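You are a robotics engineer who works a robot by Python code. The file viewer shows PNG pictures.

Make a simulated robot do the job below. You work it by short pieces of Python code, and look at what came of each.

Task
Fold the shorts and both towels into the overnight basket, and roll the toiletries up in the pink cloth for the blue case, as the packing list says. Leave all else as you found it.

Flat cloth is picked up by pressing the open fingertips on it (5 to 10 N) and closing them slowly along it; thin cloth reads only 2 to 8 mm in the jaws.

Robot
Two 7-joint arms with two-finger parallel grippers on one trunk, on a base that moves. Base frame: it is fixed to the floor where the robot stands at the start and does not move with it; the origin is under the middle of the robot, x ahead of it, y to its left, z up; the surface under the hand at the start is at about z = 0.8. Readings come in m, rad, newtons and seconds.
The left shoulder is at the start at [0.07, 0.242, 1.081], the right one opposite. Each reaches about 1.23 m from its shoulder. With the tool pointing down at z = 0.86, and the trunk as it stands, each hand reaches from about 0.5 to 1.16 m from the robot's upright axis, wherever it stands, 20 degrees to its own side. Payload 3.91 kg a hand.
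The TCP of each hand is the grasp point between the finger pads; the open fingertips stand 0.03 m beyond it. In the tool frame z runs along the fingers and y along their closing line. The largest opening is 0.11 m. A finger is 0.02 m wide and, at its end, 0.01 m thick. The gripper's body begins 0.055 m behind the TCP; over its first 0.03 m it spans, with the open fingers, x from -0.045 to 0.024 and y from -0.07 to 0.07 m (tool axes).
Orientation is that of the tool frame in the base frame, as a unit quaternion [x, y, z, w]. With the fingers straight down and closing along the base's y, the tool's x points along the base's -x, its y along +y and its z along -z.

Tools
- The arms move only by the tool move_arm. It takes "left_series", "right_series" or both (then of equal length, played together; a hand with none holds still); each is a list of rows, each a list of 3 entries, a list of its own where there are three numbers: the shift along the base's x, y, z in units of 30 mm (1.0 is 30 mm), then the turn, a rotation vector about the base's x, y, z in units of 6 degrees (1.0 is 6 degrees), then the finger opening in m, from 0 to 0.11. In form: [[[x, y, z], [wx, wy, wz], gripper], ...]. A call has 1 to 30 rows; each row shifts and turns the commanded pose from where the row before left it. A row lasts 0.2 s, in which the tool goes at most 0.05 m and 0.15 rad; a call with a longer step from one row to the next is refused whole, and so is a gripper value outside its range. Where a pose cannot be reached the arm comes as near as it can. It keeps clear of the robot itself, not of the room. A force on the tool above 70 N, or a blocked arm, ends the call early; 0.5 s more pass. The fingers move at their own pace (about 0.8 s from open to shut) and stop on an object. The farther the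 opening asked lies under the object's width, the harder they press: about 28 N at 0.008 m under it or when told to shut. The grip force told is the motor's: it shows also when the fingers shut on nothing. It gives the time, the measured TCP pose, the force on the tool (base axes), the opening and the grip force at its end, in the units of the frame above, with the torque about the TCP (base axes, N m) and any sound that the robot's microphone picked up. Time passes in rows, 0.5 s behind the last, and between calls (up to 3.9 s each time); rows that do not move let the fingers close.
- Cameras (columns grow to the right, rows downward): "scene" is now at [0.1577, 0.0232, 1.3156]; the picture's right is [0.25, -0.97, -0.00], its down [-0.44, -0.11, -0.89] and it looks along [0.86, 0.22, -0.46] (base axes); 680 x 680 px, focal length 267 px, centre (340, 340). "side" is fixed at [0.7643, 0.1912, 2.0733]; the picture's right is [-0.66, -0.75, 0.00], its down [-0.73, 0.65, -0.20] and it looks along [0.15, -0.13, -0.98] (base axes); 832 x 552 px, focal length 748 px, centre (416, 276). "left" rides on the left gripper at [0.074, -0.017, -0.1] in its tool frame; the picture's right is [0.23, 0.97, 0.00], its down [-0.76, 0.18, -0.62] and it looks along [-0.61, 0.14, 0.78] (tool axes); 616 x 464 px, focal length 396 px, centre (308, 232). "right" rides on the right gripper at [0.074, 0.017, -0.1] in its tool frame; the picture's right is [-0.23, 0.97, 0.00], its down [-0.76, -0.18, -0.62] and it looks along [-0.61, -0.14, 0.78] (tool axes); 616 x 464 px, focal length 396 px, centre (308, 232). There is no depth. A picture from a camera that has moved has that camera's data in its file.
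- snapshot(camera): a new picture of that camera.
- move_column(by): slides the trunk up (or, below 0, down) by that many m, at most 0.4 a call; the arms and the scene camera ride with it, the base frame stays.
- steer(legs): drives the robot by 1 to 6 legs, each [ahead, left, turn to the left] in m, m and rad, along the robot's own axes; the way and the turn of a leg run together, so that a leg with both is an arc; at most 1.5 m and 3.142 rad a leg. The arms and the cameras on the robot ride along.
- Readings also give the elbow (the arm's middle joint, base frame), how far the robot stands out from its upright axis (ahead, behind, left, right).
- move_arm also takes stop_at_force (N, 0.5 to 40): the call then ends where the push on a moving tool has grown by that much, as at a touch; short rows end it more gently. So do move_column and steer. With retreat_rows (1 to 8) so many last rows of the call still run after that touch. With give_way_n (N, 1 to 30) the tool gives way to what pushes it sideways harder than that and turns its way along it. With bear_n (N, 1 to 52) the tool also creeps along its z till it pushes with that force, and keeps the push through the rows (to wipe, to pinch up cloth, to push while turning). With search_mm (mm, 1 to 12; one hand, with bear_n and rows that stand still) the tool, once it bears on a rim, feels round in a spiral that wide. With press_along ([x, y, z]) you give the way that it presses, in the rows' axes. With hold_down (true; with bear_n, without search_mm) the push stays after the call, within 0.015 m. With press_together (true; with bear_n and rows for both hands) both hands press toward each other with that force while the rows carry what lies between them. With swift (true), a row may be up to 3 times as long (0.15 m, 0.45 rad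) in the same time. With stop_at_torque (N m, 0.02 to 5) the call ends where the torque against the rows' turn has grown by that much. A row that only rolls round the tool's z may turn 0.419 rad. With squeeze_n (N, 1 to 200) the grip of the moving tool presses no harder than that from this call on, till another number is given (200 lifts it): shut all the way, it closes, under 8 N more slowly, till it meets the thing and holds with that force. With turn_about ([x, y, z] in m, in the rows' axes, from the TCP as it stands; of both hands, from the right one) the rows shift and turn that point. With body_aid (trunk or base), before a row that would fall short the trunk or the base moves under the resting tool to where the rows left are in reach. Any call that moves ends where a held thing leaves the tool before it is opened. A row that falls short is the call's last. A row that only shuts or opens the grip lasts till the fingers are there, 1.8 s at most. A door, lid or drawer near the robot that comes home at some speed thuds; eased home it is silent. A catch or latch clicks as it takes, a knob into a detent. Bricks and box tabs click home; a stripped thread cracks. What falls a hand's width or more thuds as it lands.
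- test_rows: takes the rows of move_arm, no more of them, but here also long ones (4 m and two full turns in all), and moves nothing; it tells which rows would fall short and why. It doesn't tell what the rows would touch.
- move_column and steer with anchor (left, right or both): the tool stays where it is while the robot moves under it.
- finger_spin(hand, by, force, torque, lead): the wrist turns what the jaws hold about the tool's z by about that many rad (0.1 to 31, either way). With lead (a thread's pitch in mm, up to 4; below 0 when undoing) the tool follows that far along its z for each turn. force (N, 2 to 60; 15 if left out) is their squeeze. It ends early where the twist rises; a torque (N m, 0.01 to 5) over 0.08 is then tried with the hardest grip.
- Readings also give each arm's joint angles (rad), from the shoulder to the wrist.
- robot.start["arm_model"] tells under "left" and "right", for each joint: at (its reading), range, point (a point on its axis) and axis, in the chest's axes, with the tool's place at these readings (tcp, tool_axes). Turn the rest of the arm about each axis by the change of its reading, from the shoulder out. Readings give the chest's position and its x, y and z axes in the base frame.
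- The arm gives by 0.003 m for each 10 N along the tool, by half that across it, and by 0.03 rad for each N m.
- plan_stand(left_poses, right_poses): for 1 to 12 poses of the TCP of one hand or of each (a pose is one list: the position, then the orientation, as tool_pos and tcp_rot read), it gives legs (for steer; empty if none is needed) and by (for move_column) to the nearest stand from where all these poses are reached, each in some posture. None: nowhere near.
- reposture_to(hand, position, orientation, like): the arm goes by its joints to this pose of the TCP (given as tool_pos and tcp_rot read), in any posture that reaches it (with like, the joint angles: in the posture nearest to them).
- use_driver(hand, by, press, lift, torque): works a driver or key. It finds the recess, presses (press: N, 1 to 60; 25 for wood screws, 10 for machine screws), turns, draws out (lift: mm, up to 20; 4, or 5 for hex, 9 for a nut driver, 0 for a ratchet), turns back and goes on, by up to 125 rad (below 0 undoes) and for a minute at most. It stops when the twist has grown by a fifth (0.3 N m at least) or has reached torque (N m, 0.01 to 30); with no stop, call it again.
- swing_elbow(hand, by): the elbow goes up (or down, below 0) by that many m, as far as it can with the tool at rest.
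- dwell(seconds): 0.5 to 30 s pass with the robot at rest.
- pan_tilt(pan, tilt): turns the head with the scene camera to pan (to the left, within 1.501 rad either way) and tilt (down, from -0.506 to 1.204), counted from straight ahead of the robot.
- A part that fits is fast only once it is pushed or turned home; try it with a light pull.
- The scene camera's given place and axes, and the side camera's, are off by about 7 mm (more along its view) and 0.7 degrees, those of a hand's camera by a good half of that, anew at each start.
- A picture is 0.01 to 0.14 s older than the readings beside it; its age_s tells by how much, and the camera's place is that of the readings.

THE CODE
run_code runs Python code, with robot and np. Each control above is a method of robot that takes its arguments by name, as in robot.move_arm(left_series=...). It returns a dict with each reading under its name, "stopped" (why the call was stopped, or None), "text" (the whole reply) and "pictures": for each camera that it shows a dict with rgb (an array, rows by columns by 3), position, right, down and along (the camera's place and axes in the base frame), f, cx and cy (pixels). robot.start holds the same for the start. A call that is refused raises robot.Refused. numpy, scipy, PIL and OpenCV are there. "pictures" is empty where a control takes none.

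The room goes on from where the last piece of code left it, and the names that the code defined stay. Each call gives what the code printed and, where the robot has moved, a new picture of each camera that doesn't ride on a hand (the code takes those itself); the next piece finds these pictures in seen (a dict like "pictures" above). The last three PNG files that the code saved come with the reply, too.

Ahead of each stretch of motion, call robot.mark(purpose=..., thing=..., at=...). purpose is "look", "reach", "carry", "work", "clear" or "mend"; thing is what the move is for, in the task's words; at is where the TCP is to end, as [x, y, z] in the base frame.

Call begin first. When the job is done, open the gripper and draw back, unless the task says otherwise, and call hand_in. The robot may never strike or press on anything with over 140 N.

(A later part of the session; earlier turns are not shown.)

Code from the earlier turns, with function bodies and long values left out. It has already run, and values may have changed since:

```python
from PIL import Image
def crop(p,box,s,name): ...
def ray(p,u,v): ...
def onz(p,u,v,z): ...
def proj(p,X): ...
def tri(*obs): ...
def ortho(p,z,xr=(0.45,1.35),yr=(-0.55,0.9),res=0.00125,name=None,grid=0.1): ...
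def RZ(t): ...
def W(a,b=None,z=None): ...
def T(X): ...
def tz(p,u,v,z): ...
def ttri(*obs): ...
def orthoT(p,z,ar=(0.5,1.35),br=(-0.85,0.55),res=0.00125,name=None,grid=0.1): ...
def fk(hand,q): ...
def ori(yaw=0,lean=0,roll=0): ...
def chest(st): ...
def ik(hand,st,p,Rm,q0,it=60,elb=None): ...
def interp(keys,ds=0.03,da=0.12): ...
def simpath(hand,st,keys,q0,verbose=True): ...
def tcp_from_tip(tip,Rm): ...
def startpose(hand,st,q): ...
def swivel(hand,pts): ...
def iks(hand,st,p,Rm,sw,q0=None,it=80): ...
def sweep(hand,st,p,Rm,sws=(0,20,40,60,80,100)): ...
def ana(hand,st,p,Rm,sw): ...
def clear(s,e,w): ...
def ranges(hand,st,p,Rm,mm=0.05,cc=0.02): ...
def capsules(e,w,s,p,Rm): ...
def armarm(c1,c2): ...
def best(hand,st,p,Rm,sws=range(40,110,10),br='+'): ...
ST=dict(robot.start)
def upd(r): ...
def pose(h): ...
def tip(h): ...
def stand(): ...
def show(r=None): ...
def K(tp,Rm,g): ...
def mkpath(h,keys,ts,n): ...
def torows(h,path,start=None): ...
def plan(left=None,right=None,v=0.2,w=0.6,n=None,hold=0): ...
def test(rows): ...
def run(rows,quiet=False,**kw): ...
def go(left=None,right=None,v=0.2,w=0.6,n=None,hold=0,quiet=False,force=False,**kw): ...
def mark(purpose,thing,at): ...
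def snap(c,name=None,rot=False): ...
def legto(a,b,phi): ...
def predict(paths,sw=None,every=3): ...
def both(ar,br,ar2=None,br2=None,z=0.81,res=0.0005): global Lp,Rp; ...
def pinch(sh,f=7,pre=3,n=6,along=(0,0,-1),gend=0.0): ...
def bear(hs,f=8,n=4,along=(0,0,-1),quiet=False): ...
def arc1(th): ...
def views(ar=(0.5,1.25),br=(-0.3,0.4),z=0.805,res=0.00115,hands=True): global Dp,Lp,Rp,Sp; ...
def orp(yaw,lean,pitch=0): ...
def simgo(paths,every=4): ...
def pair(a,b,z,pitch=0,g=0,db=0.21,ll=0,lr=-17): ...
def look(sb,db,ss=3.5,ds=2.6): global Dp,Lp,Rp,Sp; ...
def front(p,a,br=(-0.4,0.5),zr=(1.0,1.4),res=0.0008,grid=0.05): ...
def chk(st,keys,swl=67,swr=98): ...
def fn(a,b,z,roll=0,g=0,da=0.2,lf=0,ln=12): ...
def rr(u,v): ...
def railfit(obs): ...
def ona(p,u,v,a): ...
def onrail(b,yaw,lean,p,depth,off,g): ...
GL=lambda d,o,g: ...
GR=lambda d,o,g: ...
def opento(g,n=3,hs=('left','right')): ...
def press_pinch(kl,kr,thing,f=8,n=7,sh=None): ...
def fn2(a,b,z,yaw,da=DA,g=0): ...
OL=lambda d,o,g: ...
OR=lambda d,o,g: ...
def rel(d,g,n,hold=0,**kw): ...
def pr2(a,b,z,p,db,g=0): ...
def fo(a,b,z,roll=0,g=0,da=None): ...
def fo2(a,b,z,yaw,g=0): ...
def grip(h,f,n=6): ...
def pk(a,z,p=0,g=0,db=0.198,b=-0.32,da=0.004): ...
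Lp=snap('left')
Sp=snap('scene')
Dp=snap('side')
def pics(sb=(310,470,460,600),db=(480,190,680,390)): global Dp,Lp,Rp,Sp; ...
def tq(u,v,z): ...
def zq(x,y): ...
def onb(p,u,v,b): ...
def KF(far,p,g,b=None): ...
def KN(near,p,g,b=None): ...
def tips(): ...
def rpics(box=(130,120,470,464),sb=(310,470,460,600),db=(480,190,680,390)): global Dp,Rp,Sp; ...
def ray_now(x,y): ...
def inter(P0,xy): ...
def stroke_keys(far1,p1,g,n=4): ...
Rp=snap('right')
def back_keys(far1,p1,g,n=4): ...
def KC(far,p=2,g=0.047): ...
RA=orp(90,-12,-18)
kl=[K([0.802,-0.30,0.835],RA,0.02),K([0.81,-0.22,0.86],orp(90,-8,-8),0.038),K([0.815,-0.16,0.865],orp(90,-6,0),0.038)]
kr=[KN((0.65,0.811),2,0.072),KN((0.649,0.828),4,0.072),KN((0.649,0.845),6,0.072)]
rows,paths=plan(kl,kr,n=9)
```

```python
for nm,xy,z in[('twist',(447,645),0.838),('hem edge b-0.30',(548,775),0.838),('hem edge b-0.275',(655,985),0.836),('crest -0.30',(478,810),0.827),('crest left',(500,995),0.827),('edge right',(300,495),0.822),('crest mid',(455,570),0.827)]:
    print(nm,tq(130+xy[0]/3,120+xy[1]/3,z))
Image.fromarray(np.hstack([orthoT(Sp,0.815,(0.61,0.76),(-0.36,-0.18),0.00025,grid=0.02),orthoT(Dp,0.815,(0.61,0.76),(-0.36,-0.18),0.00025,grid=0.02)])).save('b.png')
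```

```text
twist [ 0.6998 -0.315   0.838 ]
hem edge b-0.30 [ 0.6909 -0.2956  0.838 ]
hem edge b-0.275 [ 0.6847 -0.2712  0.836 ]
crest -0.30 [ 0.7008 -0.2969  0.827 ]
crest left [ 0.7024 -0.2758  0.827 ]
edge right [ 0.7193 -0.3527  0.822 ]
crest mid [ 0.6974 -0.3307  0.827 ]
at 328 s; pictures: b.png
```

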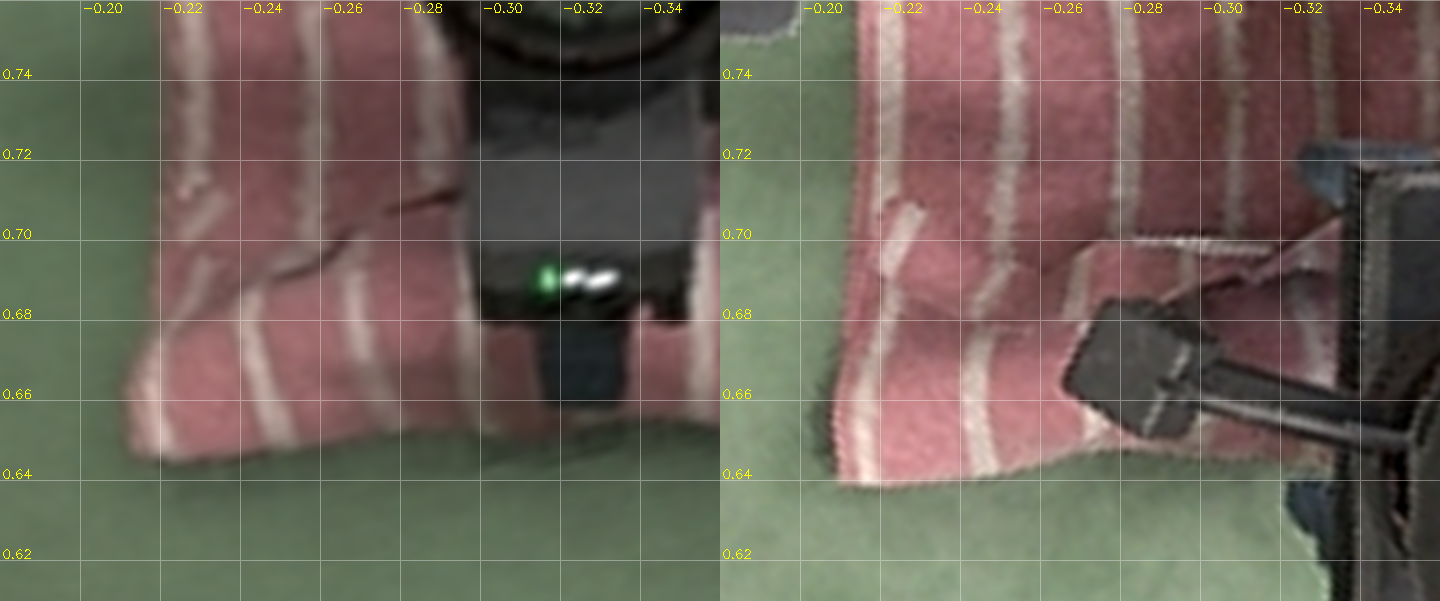

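```python
G=0.072
kr=[KF((0.694,0.853),7,G,-0.336),KF((0.6885,0.8315),7,G,-0.338),KF((0.689,0.8305),7,G,-0.305),KF((0.695,0.829),7,G,-0.278),KF((0.704,0.821),7,G,-0.258),KF((0.716,0.816),7,G,-0.248),KF((0.722,0.84),7,G,-0.25)]
kl=[K([0.83,-0.13,0.865],orp(90,-6,-3),0.038)]
rows,paths=plan(kl,kr,v=0.05,w=0.5);t=test(rows);print(len(rows['right']),t);predict(paths,every=4)
mark('work','pink cloth',[0.683,-0.25,0.865])
if t=='every row is in reach': run(rows,quiet=True);tips()
rpics()
```

```text
18 every row is in reach
 0 | l m0.58 e[0.6  0.27 1.29] c0.12 | r m0.43 e[ 0.73 -0.79  1.26] c0.20 aa 0.10
 4 | l m0.59 e[0.6  0.27 1.29] c0.11 | r m0.39 e[ 0.73 -0.79  1.25] c0.18 aa 0.13
 8 | l m0.61 e[0.6  0.27 1.29] c0.11 | r m0.45 e[ 0.74 -0.75  1.24] c0.17 aa 0.12
12 | l m0.63 e[0.6  0.28 1.29] c0.11 | r m0.50 e[ 0.75 -0.7   1.24] c0.16 aa 0.10
16 | l m0.64 e[0.6  0.28 1.29] c0.11 | r m0.52 e[ 0.75 -0.7   1.25] c0.17 aa 0.08
17 | l m0.64 e[0.6  0.28 1.29] c0.11 | r m0.53 e[ 0.75 -0.7   1.25] c0.18 aa 0.08
near [ 0.6496 -0.25    0.8319] far [ 0.7213 -0.2498  0.8405] pitch 6.9 g 0.0722 gf 0.0 F [0.3 0.1 0.2]
at 332 s; pictures: scene, side, a.png, b.png
```

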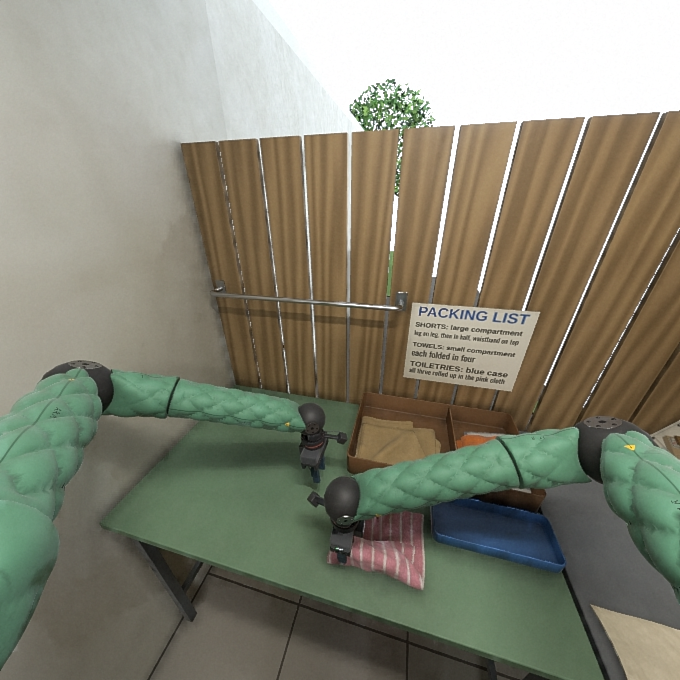

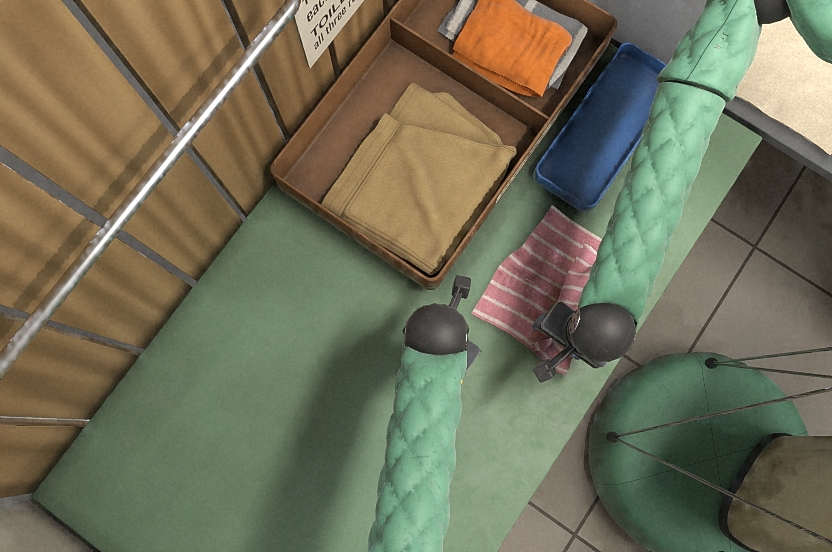

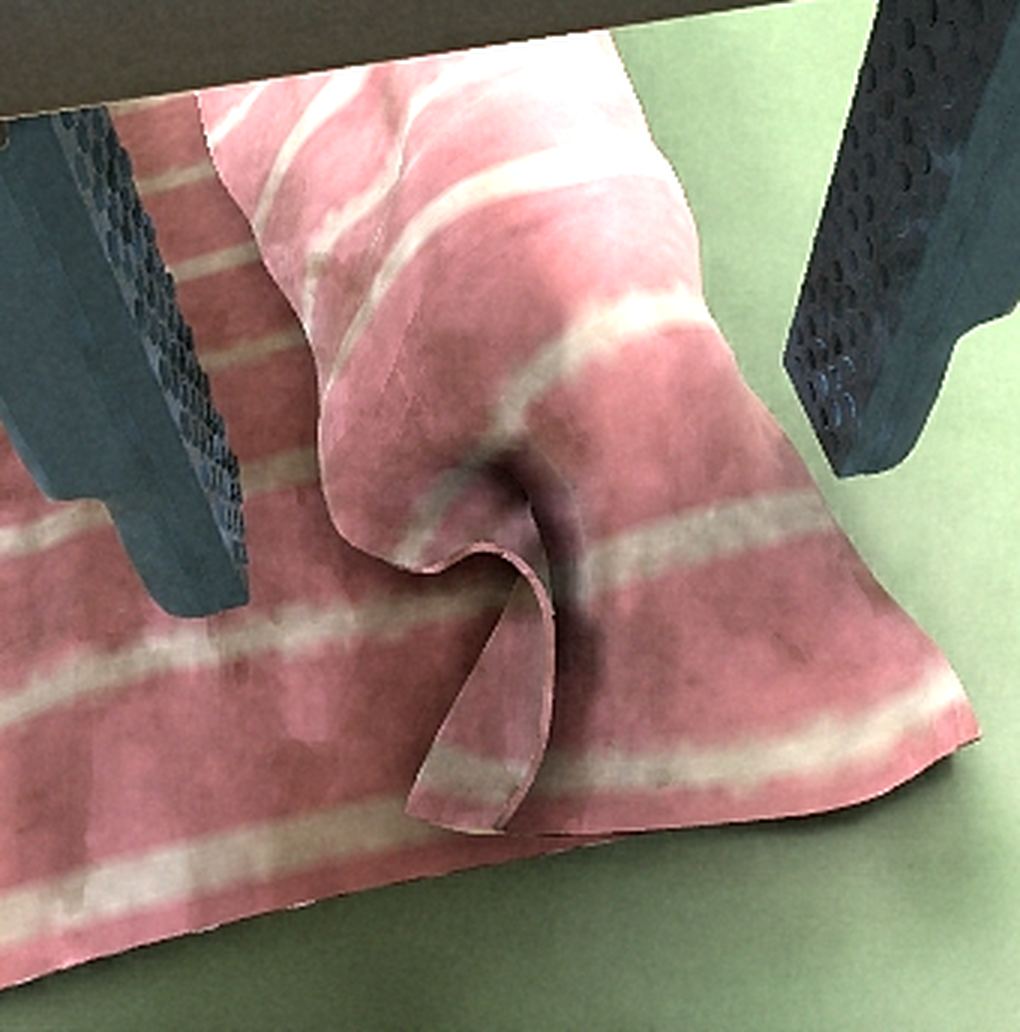

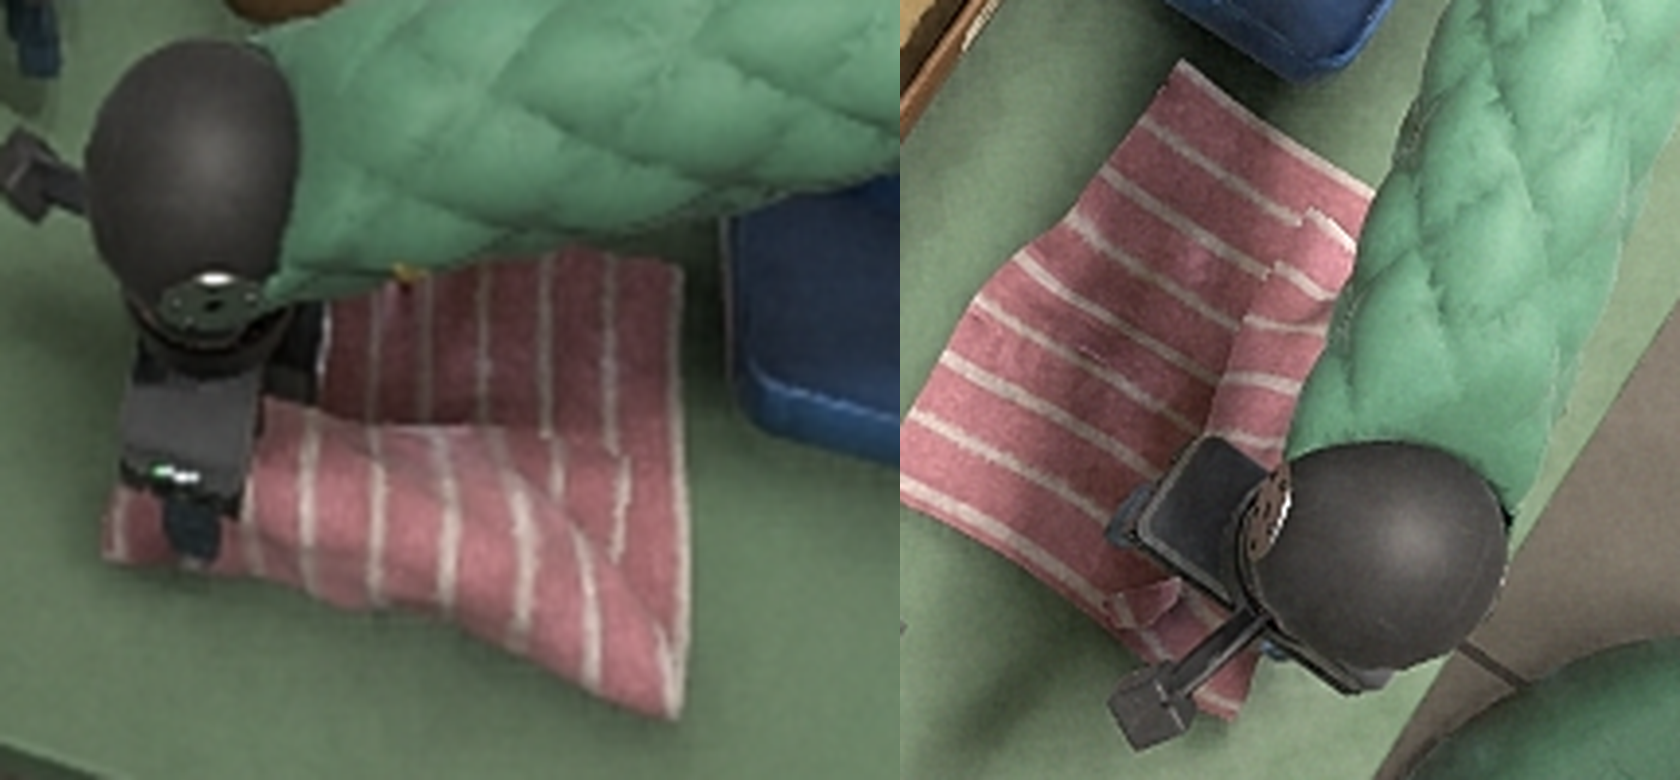

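```python
for key in [pk(0.80,0.805,0,b=-0.328),pk(0.77,0.87,8,b=-0.328),pk(0.70,0.90,14,b=-0.328),pk(0.645,0.87,18,b=-0.328),pk(0.632,0.83,18,b=-0.328),pk(0.632,0.83,8,b=-0.328),pk(0.615,0.83,8,b=-0.328)]:
    predict({'left':[key[0]],'right':[key[1]]},every=5)
kl=[K([0.825,-0.15,0.862],orp(90,-6,-2),0.038),K([0.815,-0.19,0.85],orp(90,-6,0),0.038),K([0.811,-0.229,0.83],orp(90,-6,0),0.038)]
kr=[K([0.70,-0.28,0.868],orp(-90,-3,5),0.06),K([0.755,-0.39,0.868],orp(-90,-12,1),0.04),K([0.798,-0.425,0.831],orp(-90,-16,0),0.038)]
rows,paths=plan(kl,kr,v=0.12,w=0.5);t=test(rows);print(len(rows['right']),t);predict(paths,every=2)
mark('reach','pink cloth',[0.811,-0.226,0.86])
if t=='every row is in reach': run(rows)
views(ar=(0.58,0.88),br=(-0.48,-0.16),z=0.804,res=0.00045)
```

```text
0 | l m0.61 e[0.65 0.21 1.26] c0.15 | r m0.65 e[ 0.64 -0.92  1.21] c0.14 aa 0.04
 0 | l m0.61 e[0.65 0.21 1.26] c0.15 | r m0.65 e[ 0.64 -0.92  1.21] c0.14 aa 0.04
 0 | l m0.44 e[0.64 0.24 1.29] c0.15 | r m0.45 e[ 0.63 -0.95  1.25] c0.21 aa 0.04
 0 | l m0.44 e[0.64 0.24 1.29] c0.15 | r m0.45 e[ 0.63 -0.95  1.25] c0.21 aa 0.04
 0 | l m0.23 e[0.62 0.26 1.3 ] c0.13 | r m0.24 e[ 0.62 -0.96  1.26] c0.23 aa 0.04
 0 | l m0.23 e[0.62 0.26 1.3 ] c0.13 | r m0.24 e[ 0.62 -0.96  1.26] c0.23 aa 0.04
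 0 | l m0.16 e[0.62 0.25 1.27] c0.13 | r m0.17 e[ 0.61 -0.96  1.23] c0.20 aa 0.04
 0 | l m0.16 e[0.62 0.25 1.27] c0.13 | r m0.17 e[ 0.61 -0.96  1.23] c0.20 aa 0.04
 0 | l m0.20 e[0.61 0.25 1.25] c0.14 | r m0.15 e[ 0.61 -0.96  1.21] c0.16 aa 0.04
 0 | l m0.20 e[0.61 0.25 1.25] c0.14 | r m0.15 e[ 0.61 -0.96  1.21] c0.16 aa 0.04
 0 | l m0.24 e[0.62 0.25 1.26] c0.14 | r m0.26 e[ 0.61 -0.96  1.22] c0.17 aa 0.04
 0 | l m0.24 e[0.62 0.25 1.26] c0.14 | r m0.26 e[ 0.61 -0.96  1.22] c0.17 aa 0.04
 0 | l m0.22 e[0.61 0.25 1.25] c0.14 | r m0.23 e[ 0.61 -0.96  1.21] c0.17 aa 0.04
 0 | l m0.22 e[0.61 0.25 1.25] c0.14 | r m0.23 e[ 0.61 -0.96  1.21] c0.17 aa 0.04
11 every row is in reach
 0 | l m0.63 e[0.6  0.27 1.29] c0.11 | r m0.53 e[ 0.74 -0.73  1.24] c0.19 aa 0.08
 2 | l m0.62 e[0.61 0.27 1.29] c0.12 | r m0.49 e[ 0.73 -0.77  1.25] c0.21 aa 0.07
 4 | l m0.61 e[0.62 0.26 1.29] c0.13 | r m0.48 e[ 0.71 -0.83  1.25] c0.21 aa 0.06
 6 | l m0.60 e[0.62 0.25 1.28] c0.14 | r m0.49 e[ 0.67 -0.89  1.25] c0.21 aa 0.06
 8 | l m0.61 e[0.64 0.23 1.28] c0.15 | r m0.54 e[ 0.65 -0.92  1.24] c0.19 aa 0.05
10 | l m0.61 e[0.65 0.21 1.27] c0.17 | r m0.62 e[ 0.64 -0.92  1.23] c0.17 aa 0.04
10 | l m0.61 e[0.65 0.21 1.27] c0.17 | r m0.62 e[ 0.64 -0.92  1.23] c0.17 aa 0.04
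stopped: None t 335.1 ["left joints allow a turn about the tool's z of: [2.793, -3.491]", "right joints allow a turn about the tool's z of: [3.491, -2.793]"]
l tip [ 0.8118 -0.2293  0.8298] z [-0.01 -0.1  -0.99] x [ 0.   -0.99  0.1 ] w 0.0381 gf 0.0 F [-0.2  0.1  0.8] 
   elb [0.64 0.22 1.26] sw 80 q [ 1.32  0.73 -1.91  1.9  -1.91  1.06 -0.3 ]
r tip [ 0.7988 -0.4264  0.8304] z [ 0.    0.27 -0.96] x [0.   0.96 0.27] w 0.0392 gf 0.1 F [-0.  -0.1  0.6] 
   elb [ 0.65 -0.92  1.26] sw 79 q [ 1.33  0.69 -1.95  1.92 -1.89  0.89 -0.26]
stand (np.float64(0.161), np.float64(-0.358), np.float64(0.1), 0.302)
at 335 s; pictures: scene, side, b.png, a.png
```

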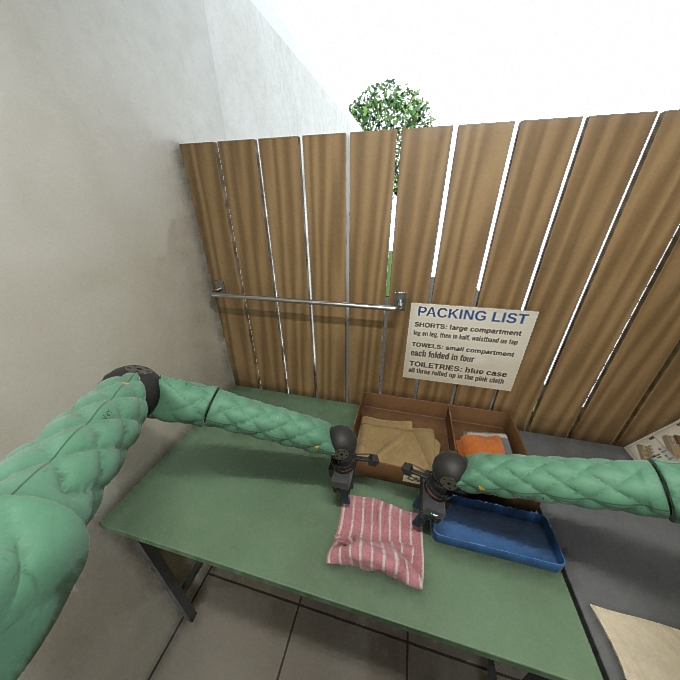

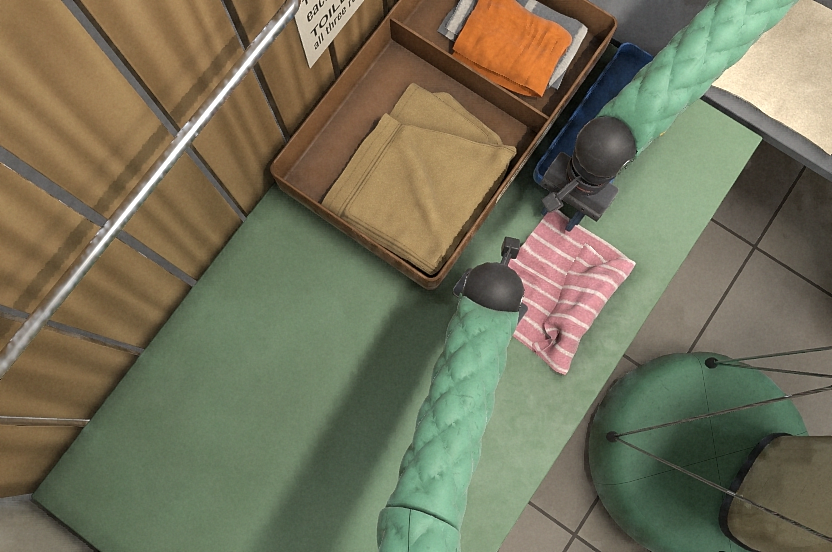

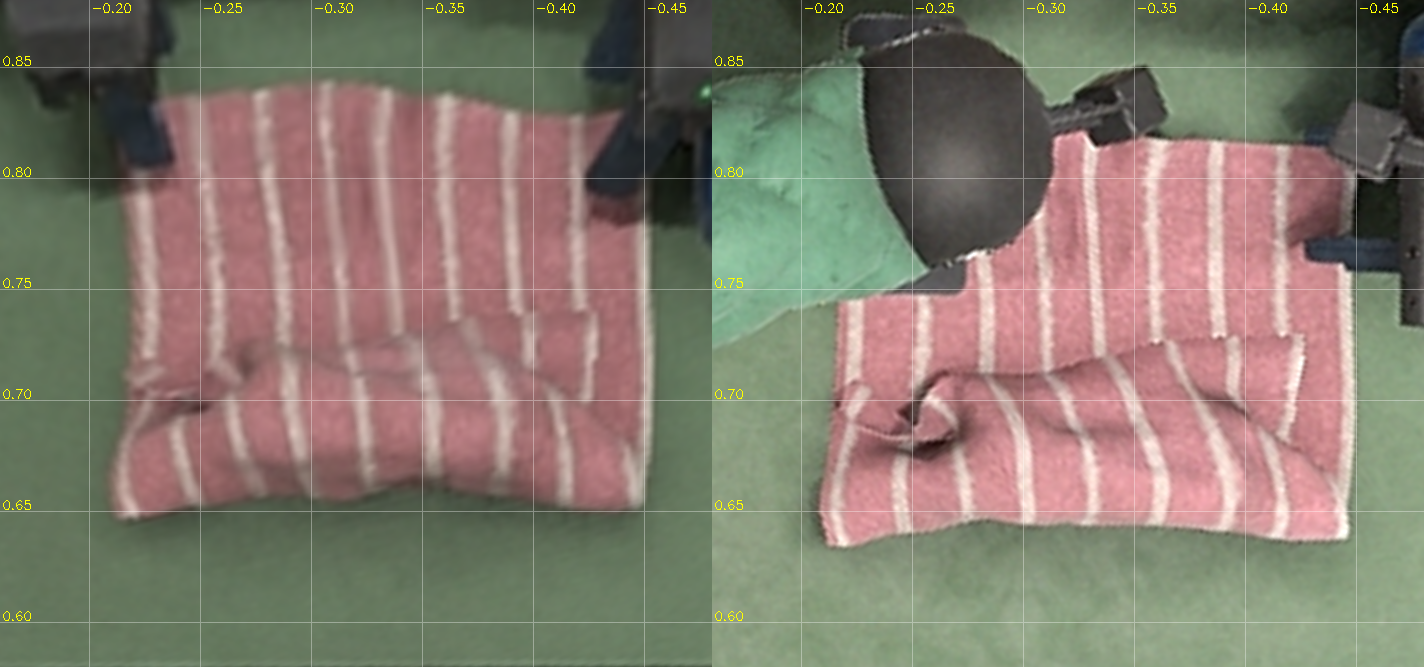

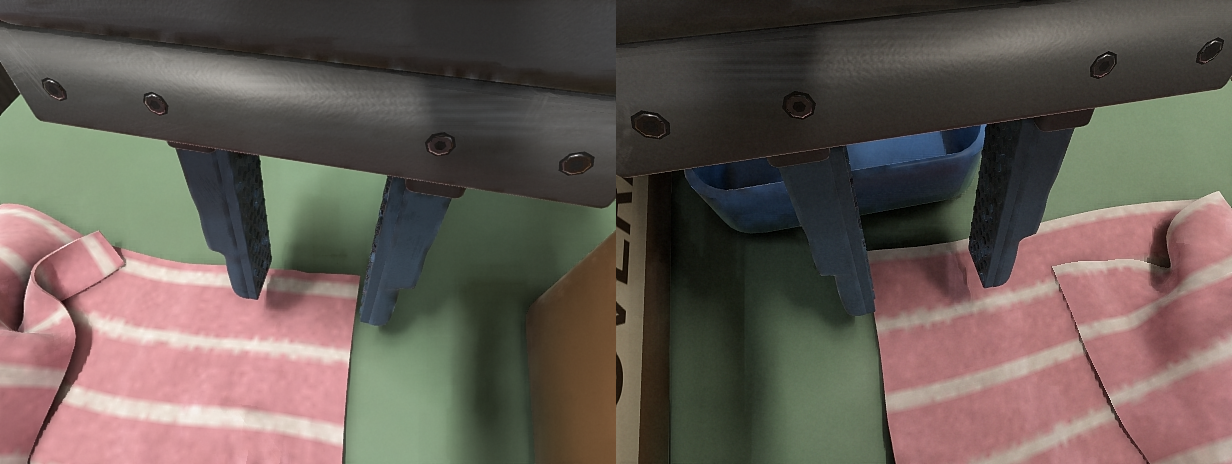

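```python
for u,v in[(359,277),(353,330),(345,420)]: print('L',tz(Lp,*rr(u,v),0.803))
for u,v in[(869-616,253),(876-616,320),(887-616,410)]: print('R',tz(Rp,*rr(u,v),0.803))
print('side L',tz(Lp,*rr(300,272),0.803),'side R',tz(Rp,*rr(930-616,245),0.803))
```

```text
L [ 0.8306 -0.2057  0.803 ]
L [ 0.8321 -0.2311  0.803 ]
L [ 0.835  -0.2662  0.803 ]
R [ 0.816  -0.4549  0.803 ]
R [ 0.8183 -0.4239  0.803 ]
R [ 0.8202 -0.3878  0.803 ]
side L [ 0.8034 -0.2091  0.803 ] side R [ 0.7873 -0.4532  0.803 ]
at 335 s; pictures: none, as the robot has not moved
```

```python
kl=[K([0.8066,-0.232,0.8055],orp(90,-6,0),0.038)];kr=[K([0.798,-0.427,0.8065],orp(-90,-16,0),0.038)]
r=press_pinch(kl,kr,'pink cloth',f=8,n=6,sh={'left':[-0.016,0,0],'right':[-0.016,0,0]})
def pj(a,z,p,da=0.0,db=0.194): return pk(a,z,p,0,db,-0.329,da)
if min(ST['left_gripper_width'],ST['right_gripper_width'])>0.0015:
    ks=[pj(0.784,0.825,0,0.008,0.195),pj(0.773,0.855,3,0.008),pj(0.745,0.884,7,0.007),pj(0.705,0.897,10,0.005)]
    mark('work','pink cloth',[0.627,-0.229,0.857])
    r=go([k[0] for k in ks],[k[1] for k in ks],v=0.06,w=0.4)
pics(sb=(310,480,460,610),db=(480,210,680,410))
```

```text
bearing [('left', array([ 0.8062, -0.2319,  0.8022]), array([-0.7,  1.6,  8.1])), ('right', array([ 0.7977, -0.4265,  0.8039]), array([ 0. , -0.8,  8.5]))]
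stopped: None t 339.2 ["left joints allow a turn about the tool's z of: [2.967, -3.491]", "right joints allow a turn about the tool's z of: [3.491, -2.967]"]
l tip [ 0.7911 -0.2319  0.8022] z [ 0.   -0.1  -0.99] x [-0.   -0.99  0.1 ] w 0.0022 gf 28.8 F [ 1.6 -0.2  7. ] 
   elb [0.64 0.22 1.25] sw 80 q [ 1.28  0.73 -1.92  1.91 -1.98  1.04 -0.26]
r tip [ 0.7831 -0.4264  0.8039] z [ 0.    0.29 -0.96] x [0.   0.96 0.29] w 0.0022 gf 27.9 F [ 1.9 -0.1  7.7] 
   elb [ 0.65 -0.92  1.25] sw 79 q [ 1.29  0.69 -1.96  1.91 -1.94  0.84 -0.24]
stand (np.float64(0.161), np.float64(-0.358), np.float64(0.1), 0.302)
stopped: None t 342.1 ["left joints allow a turn about the tool's z of: [3.316, -4.014]", "right joints allow a turn about the tool's z of: [4.189, -3.491]"]
l tip [ 0.7068 -0.2319  0.8946] z [ 0.17 -0.11 -0.98] x [-0.02 -0.99  0.11] w 0.0022 gf 27.6 F [0.5 1.  0.4] 
   elb [0.6  0.26 1.27] sw 83 q [ 1.31  0.84 -1.92  2.26 -2.25  1.17  0.  ]
r tip [ 0.7002 -0.4261  0.8946] z [ 0.16  0.27 -0.95] x [-0.05  0.96  0.27] w 0.0022 gf 27.9 F [-0.1  0.2  0.1] 
   elb [ 0.62 -0.96  1.27] sw 82 q [ 1.33  0.78 -1.95  2.25 -2.27  1.    0.07]
stand (np.float64(0.161), np.float64(-0.358), np.float64(0.1), 0.302)
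at 342 s; pictures: scene, side, a.png, b.png, c.png
```

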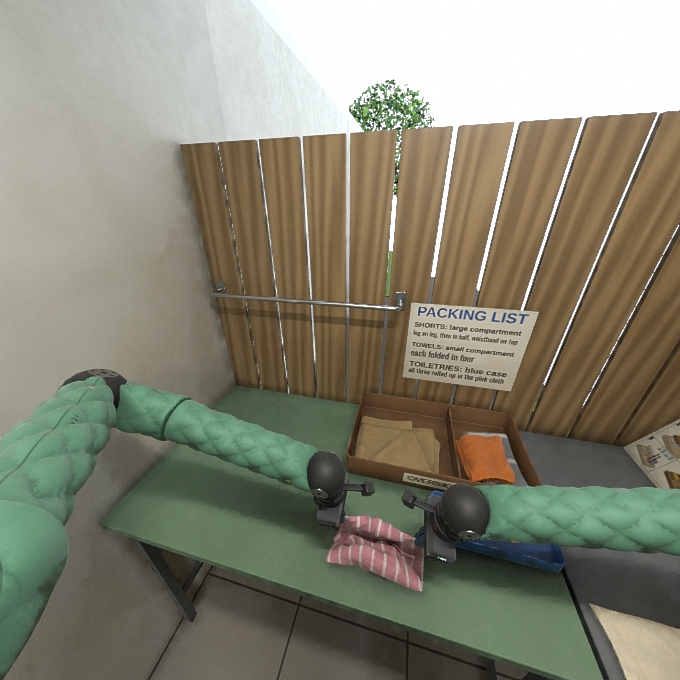

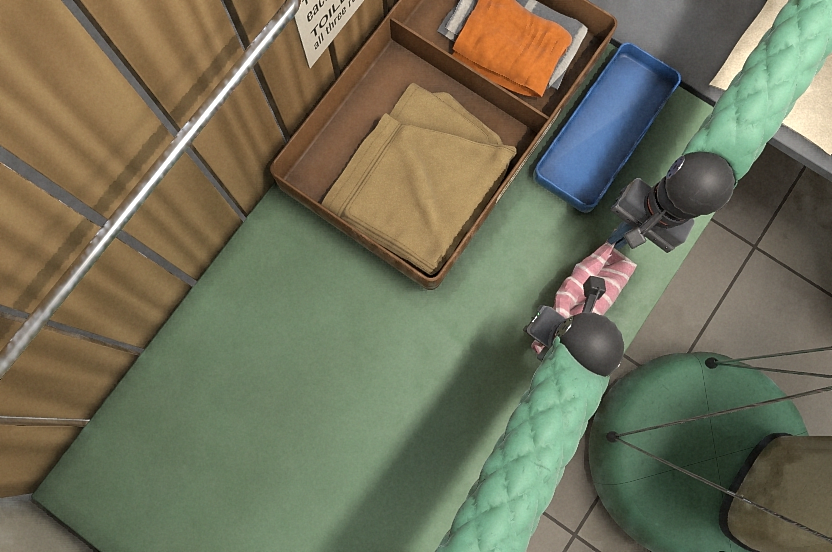

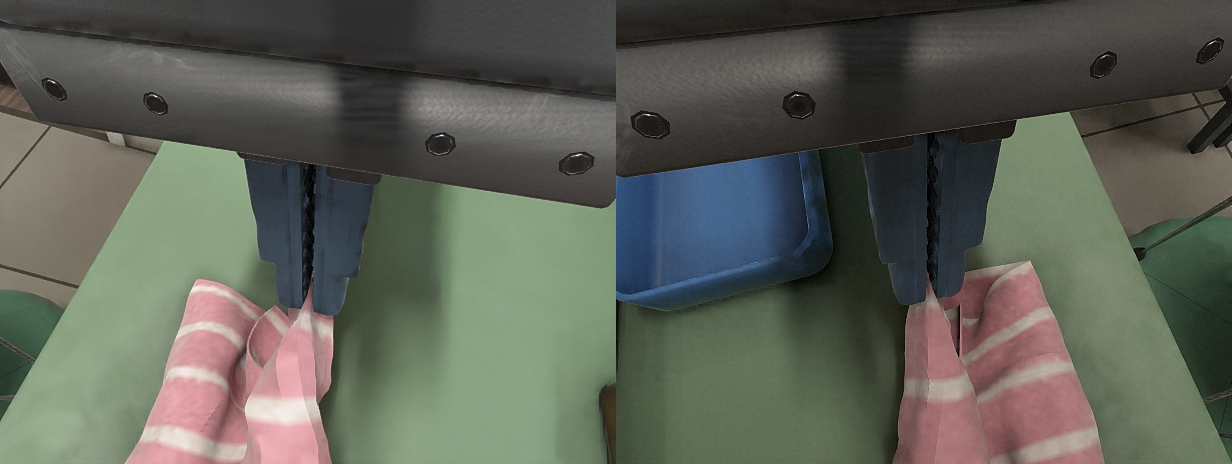

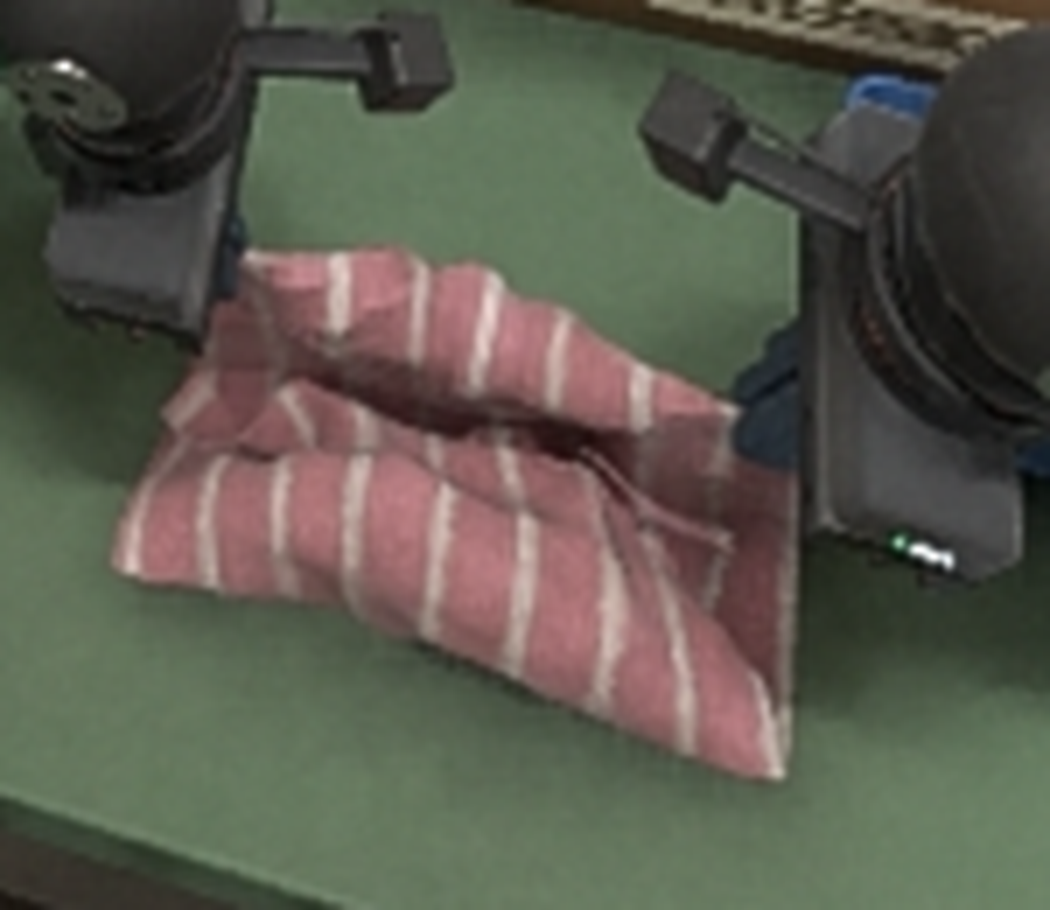

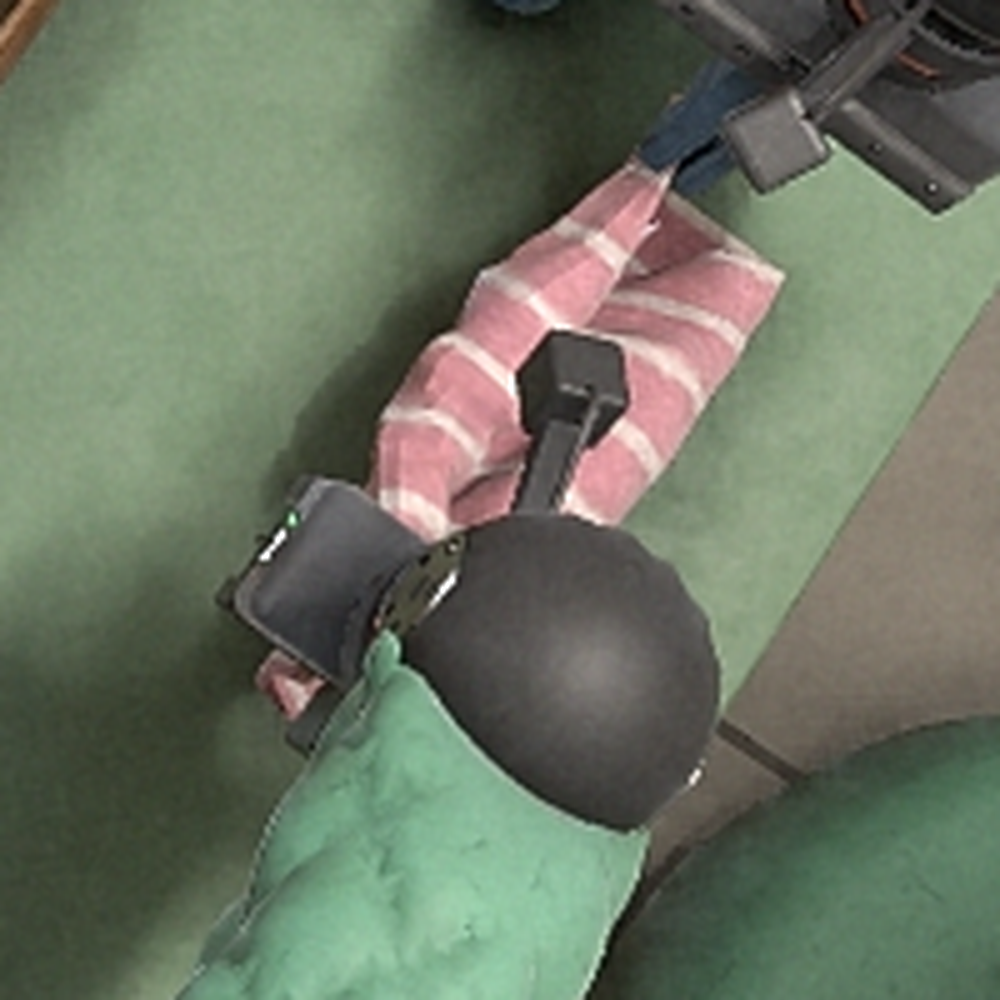

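```python
ks=[pj(0.668,0.889,11,0.004,0.198),pj(0.642,0.868,12,0.003,0.199),pj(0.631,0.848,12,0.003,0.199)]
r=go([k[0] for k in ks],[k[1] for k in ks],v=0.05,w=0.4)
pics(sb=(310,490,460,620),db=(480,210,680,410))
```

```text
stopped: None t 344.7 ["left joints allow a turn about the tool's z of: [3.491, -3.84]", "right joints allow a turn about the tool's z of: [4.014, -3.665]"]
l tip [ 0.6324 -0.2298  0.8477] z [ 0.21 -0.1  -0.97] x [-0.02 -0.99  0.1 ] w 0.0022 gf 28.0 F [0.8 0.9 0.6] 
   elb [0.59 0.26 1.23] sw 84 q [ 1.2   0.84 -1.99  2.33 -2.49  1.2   0.14]
r tip [ 0.6301 -0.4289  0.8489] z [ 0.2   0.27 -0.94] x [-0.06  0.96  0.27] w 0.0022 gf 27.9 F [0.4 0.3 0.5] 
   elb [ 0.6  -0.96  1.22] sw 85 q [ 1.2   0.79 -1.99  2.32 -2.54  1.04  0.2 ]
stand (np.float64(0.161), np.float64(-0.358), np.float64(0.1), 0.303)
at 345 s; pictures: scene, side, a.png, b.png, c.png
```

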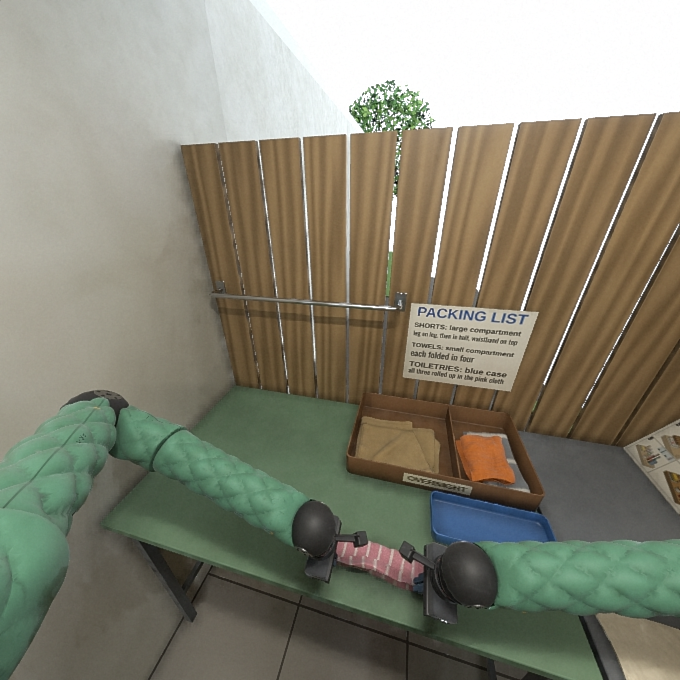

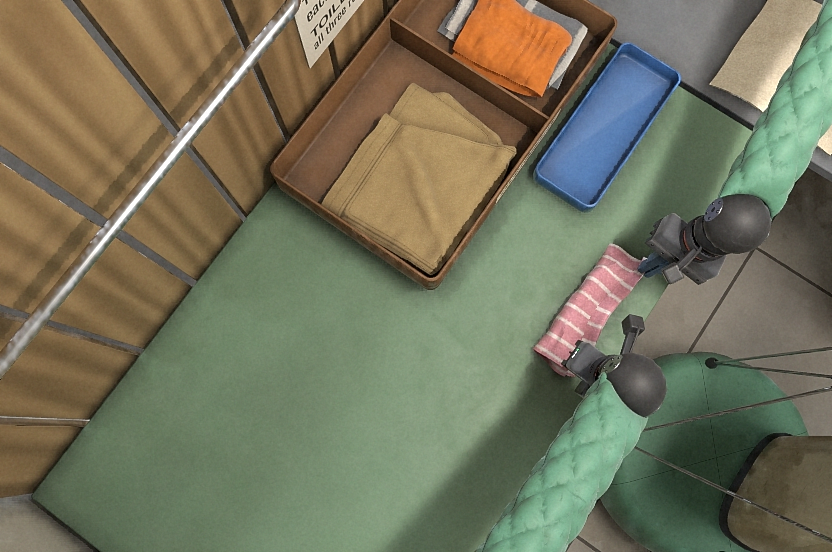

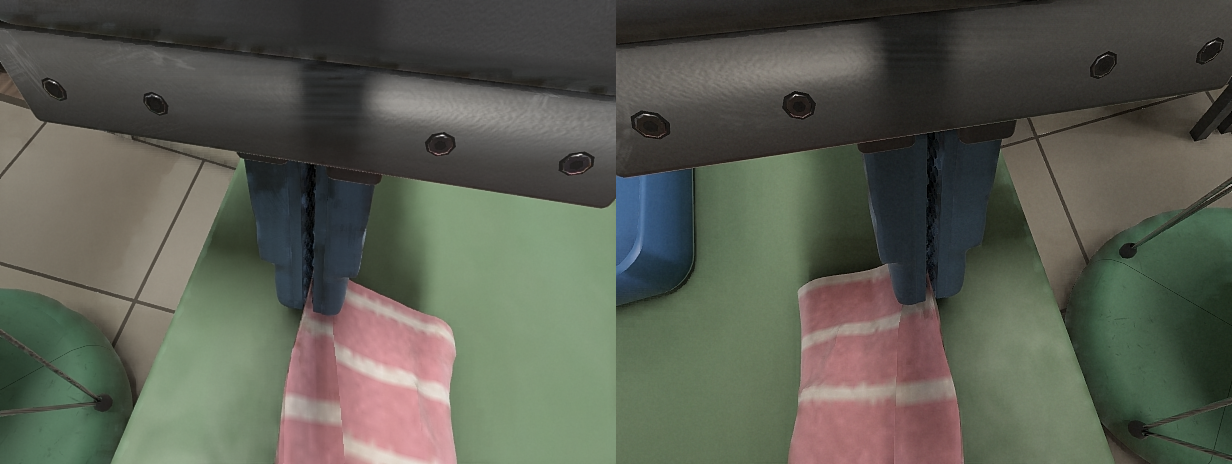

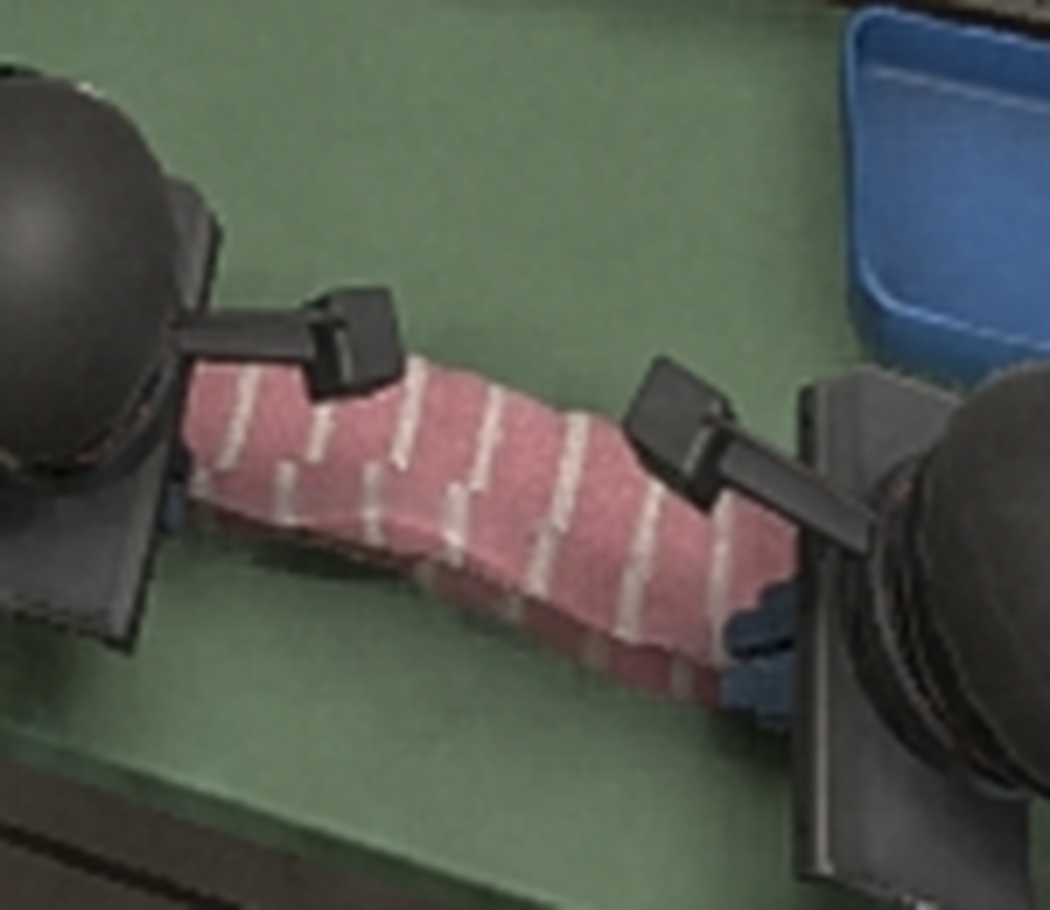

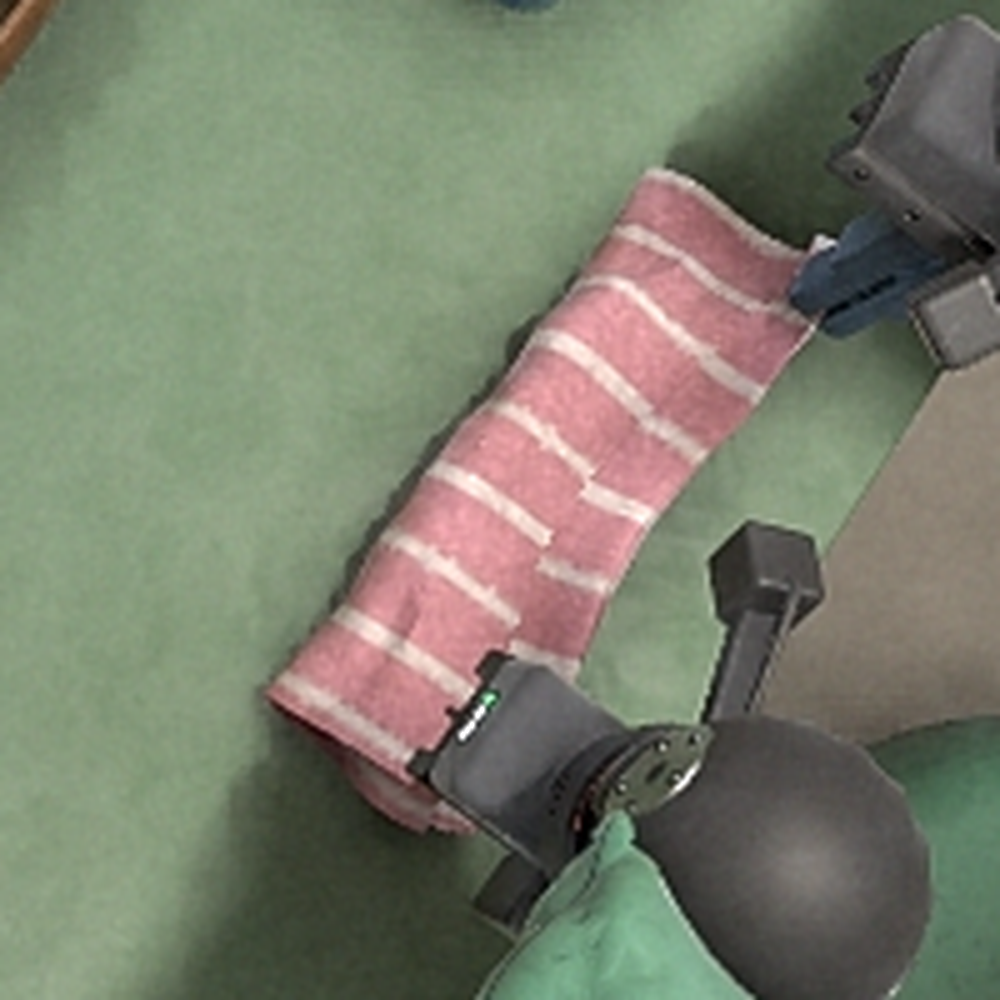

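```python
ks=[pj(0.625,0.838,12,0.003,0.2025),pj(0.621,0.822,12,0.003,0.204)]
r=go([k[0] for k in ks],[k[1] for k in ks],v=0.025,w=0.4,stop_at_force=8)
pics(sb=(310,490,460,620),db=(490,220,690,420))
```

```text
stopped: None t 346.5 ["left joints allow a turn about the tool's z of: [3.491, -3.84]", "right joints allow a turn about the tool's z of: [4.014, -3.665]"]
l tip [ 0.6223 -0.2265  0.8218] z [ 0.21 -0.1  -0.97] x [-0.02 -0.99  0.1 ] w 0.0022 gf 28.5 F [0.9 0.5 1. ] 
   elb [0.58 0.27 1.22] sw 84 q [ 1.16  0.84 -2.    2.31 -2.54  1.19  0.15]
r tip [ 0.619  -0.431   0.8232] z [ 0.2   0.27 -0.94] x [-0.06  0.96  0.27] w 0.0022 gf 27.9 F [0.8 0.9 0.5] 
   elb [ 0.6  -0.96  1.21] sw 85 q [ 1.16  0.79 -2.01  2.3  -2.6   1.03  0.21]
stand (np.float64(0.161), np.float64(-0.358), np.float64(0.1), 0.302)
at 347 s; pictures: scene, side, a.png, b.png, c.png
```

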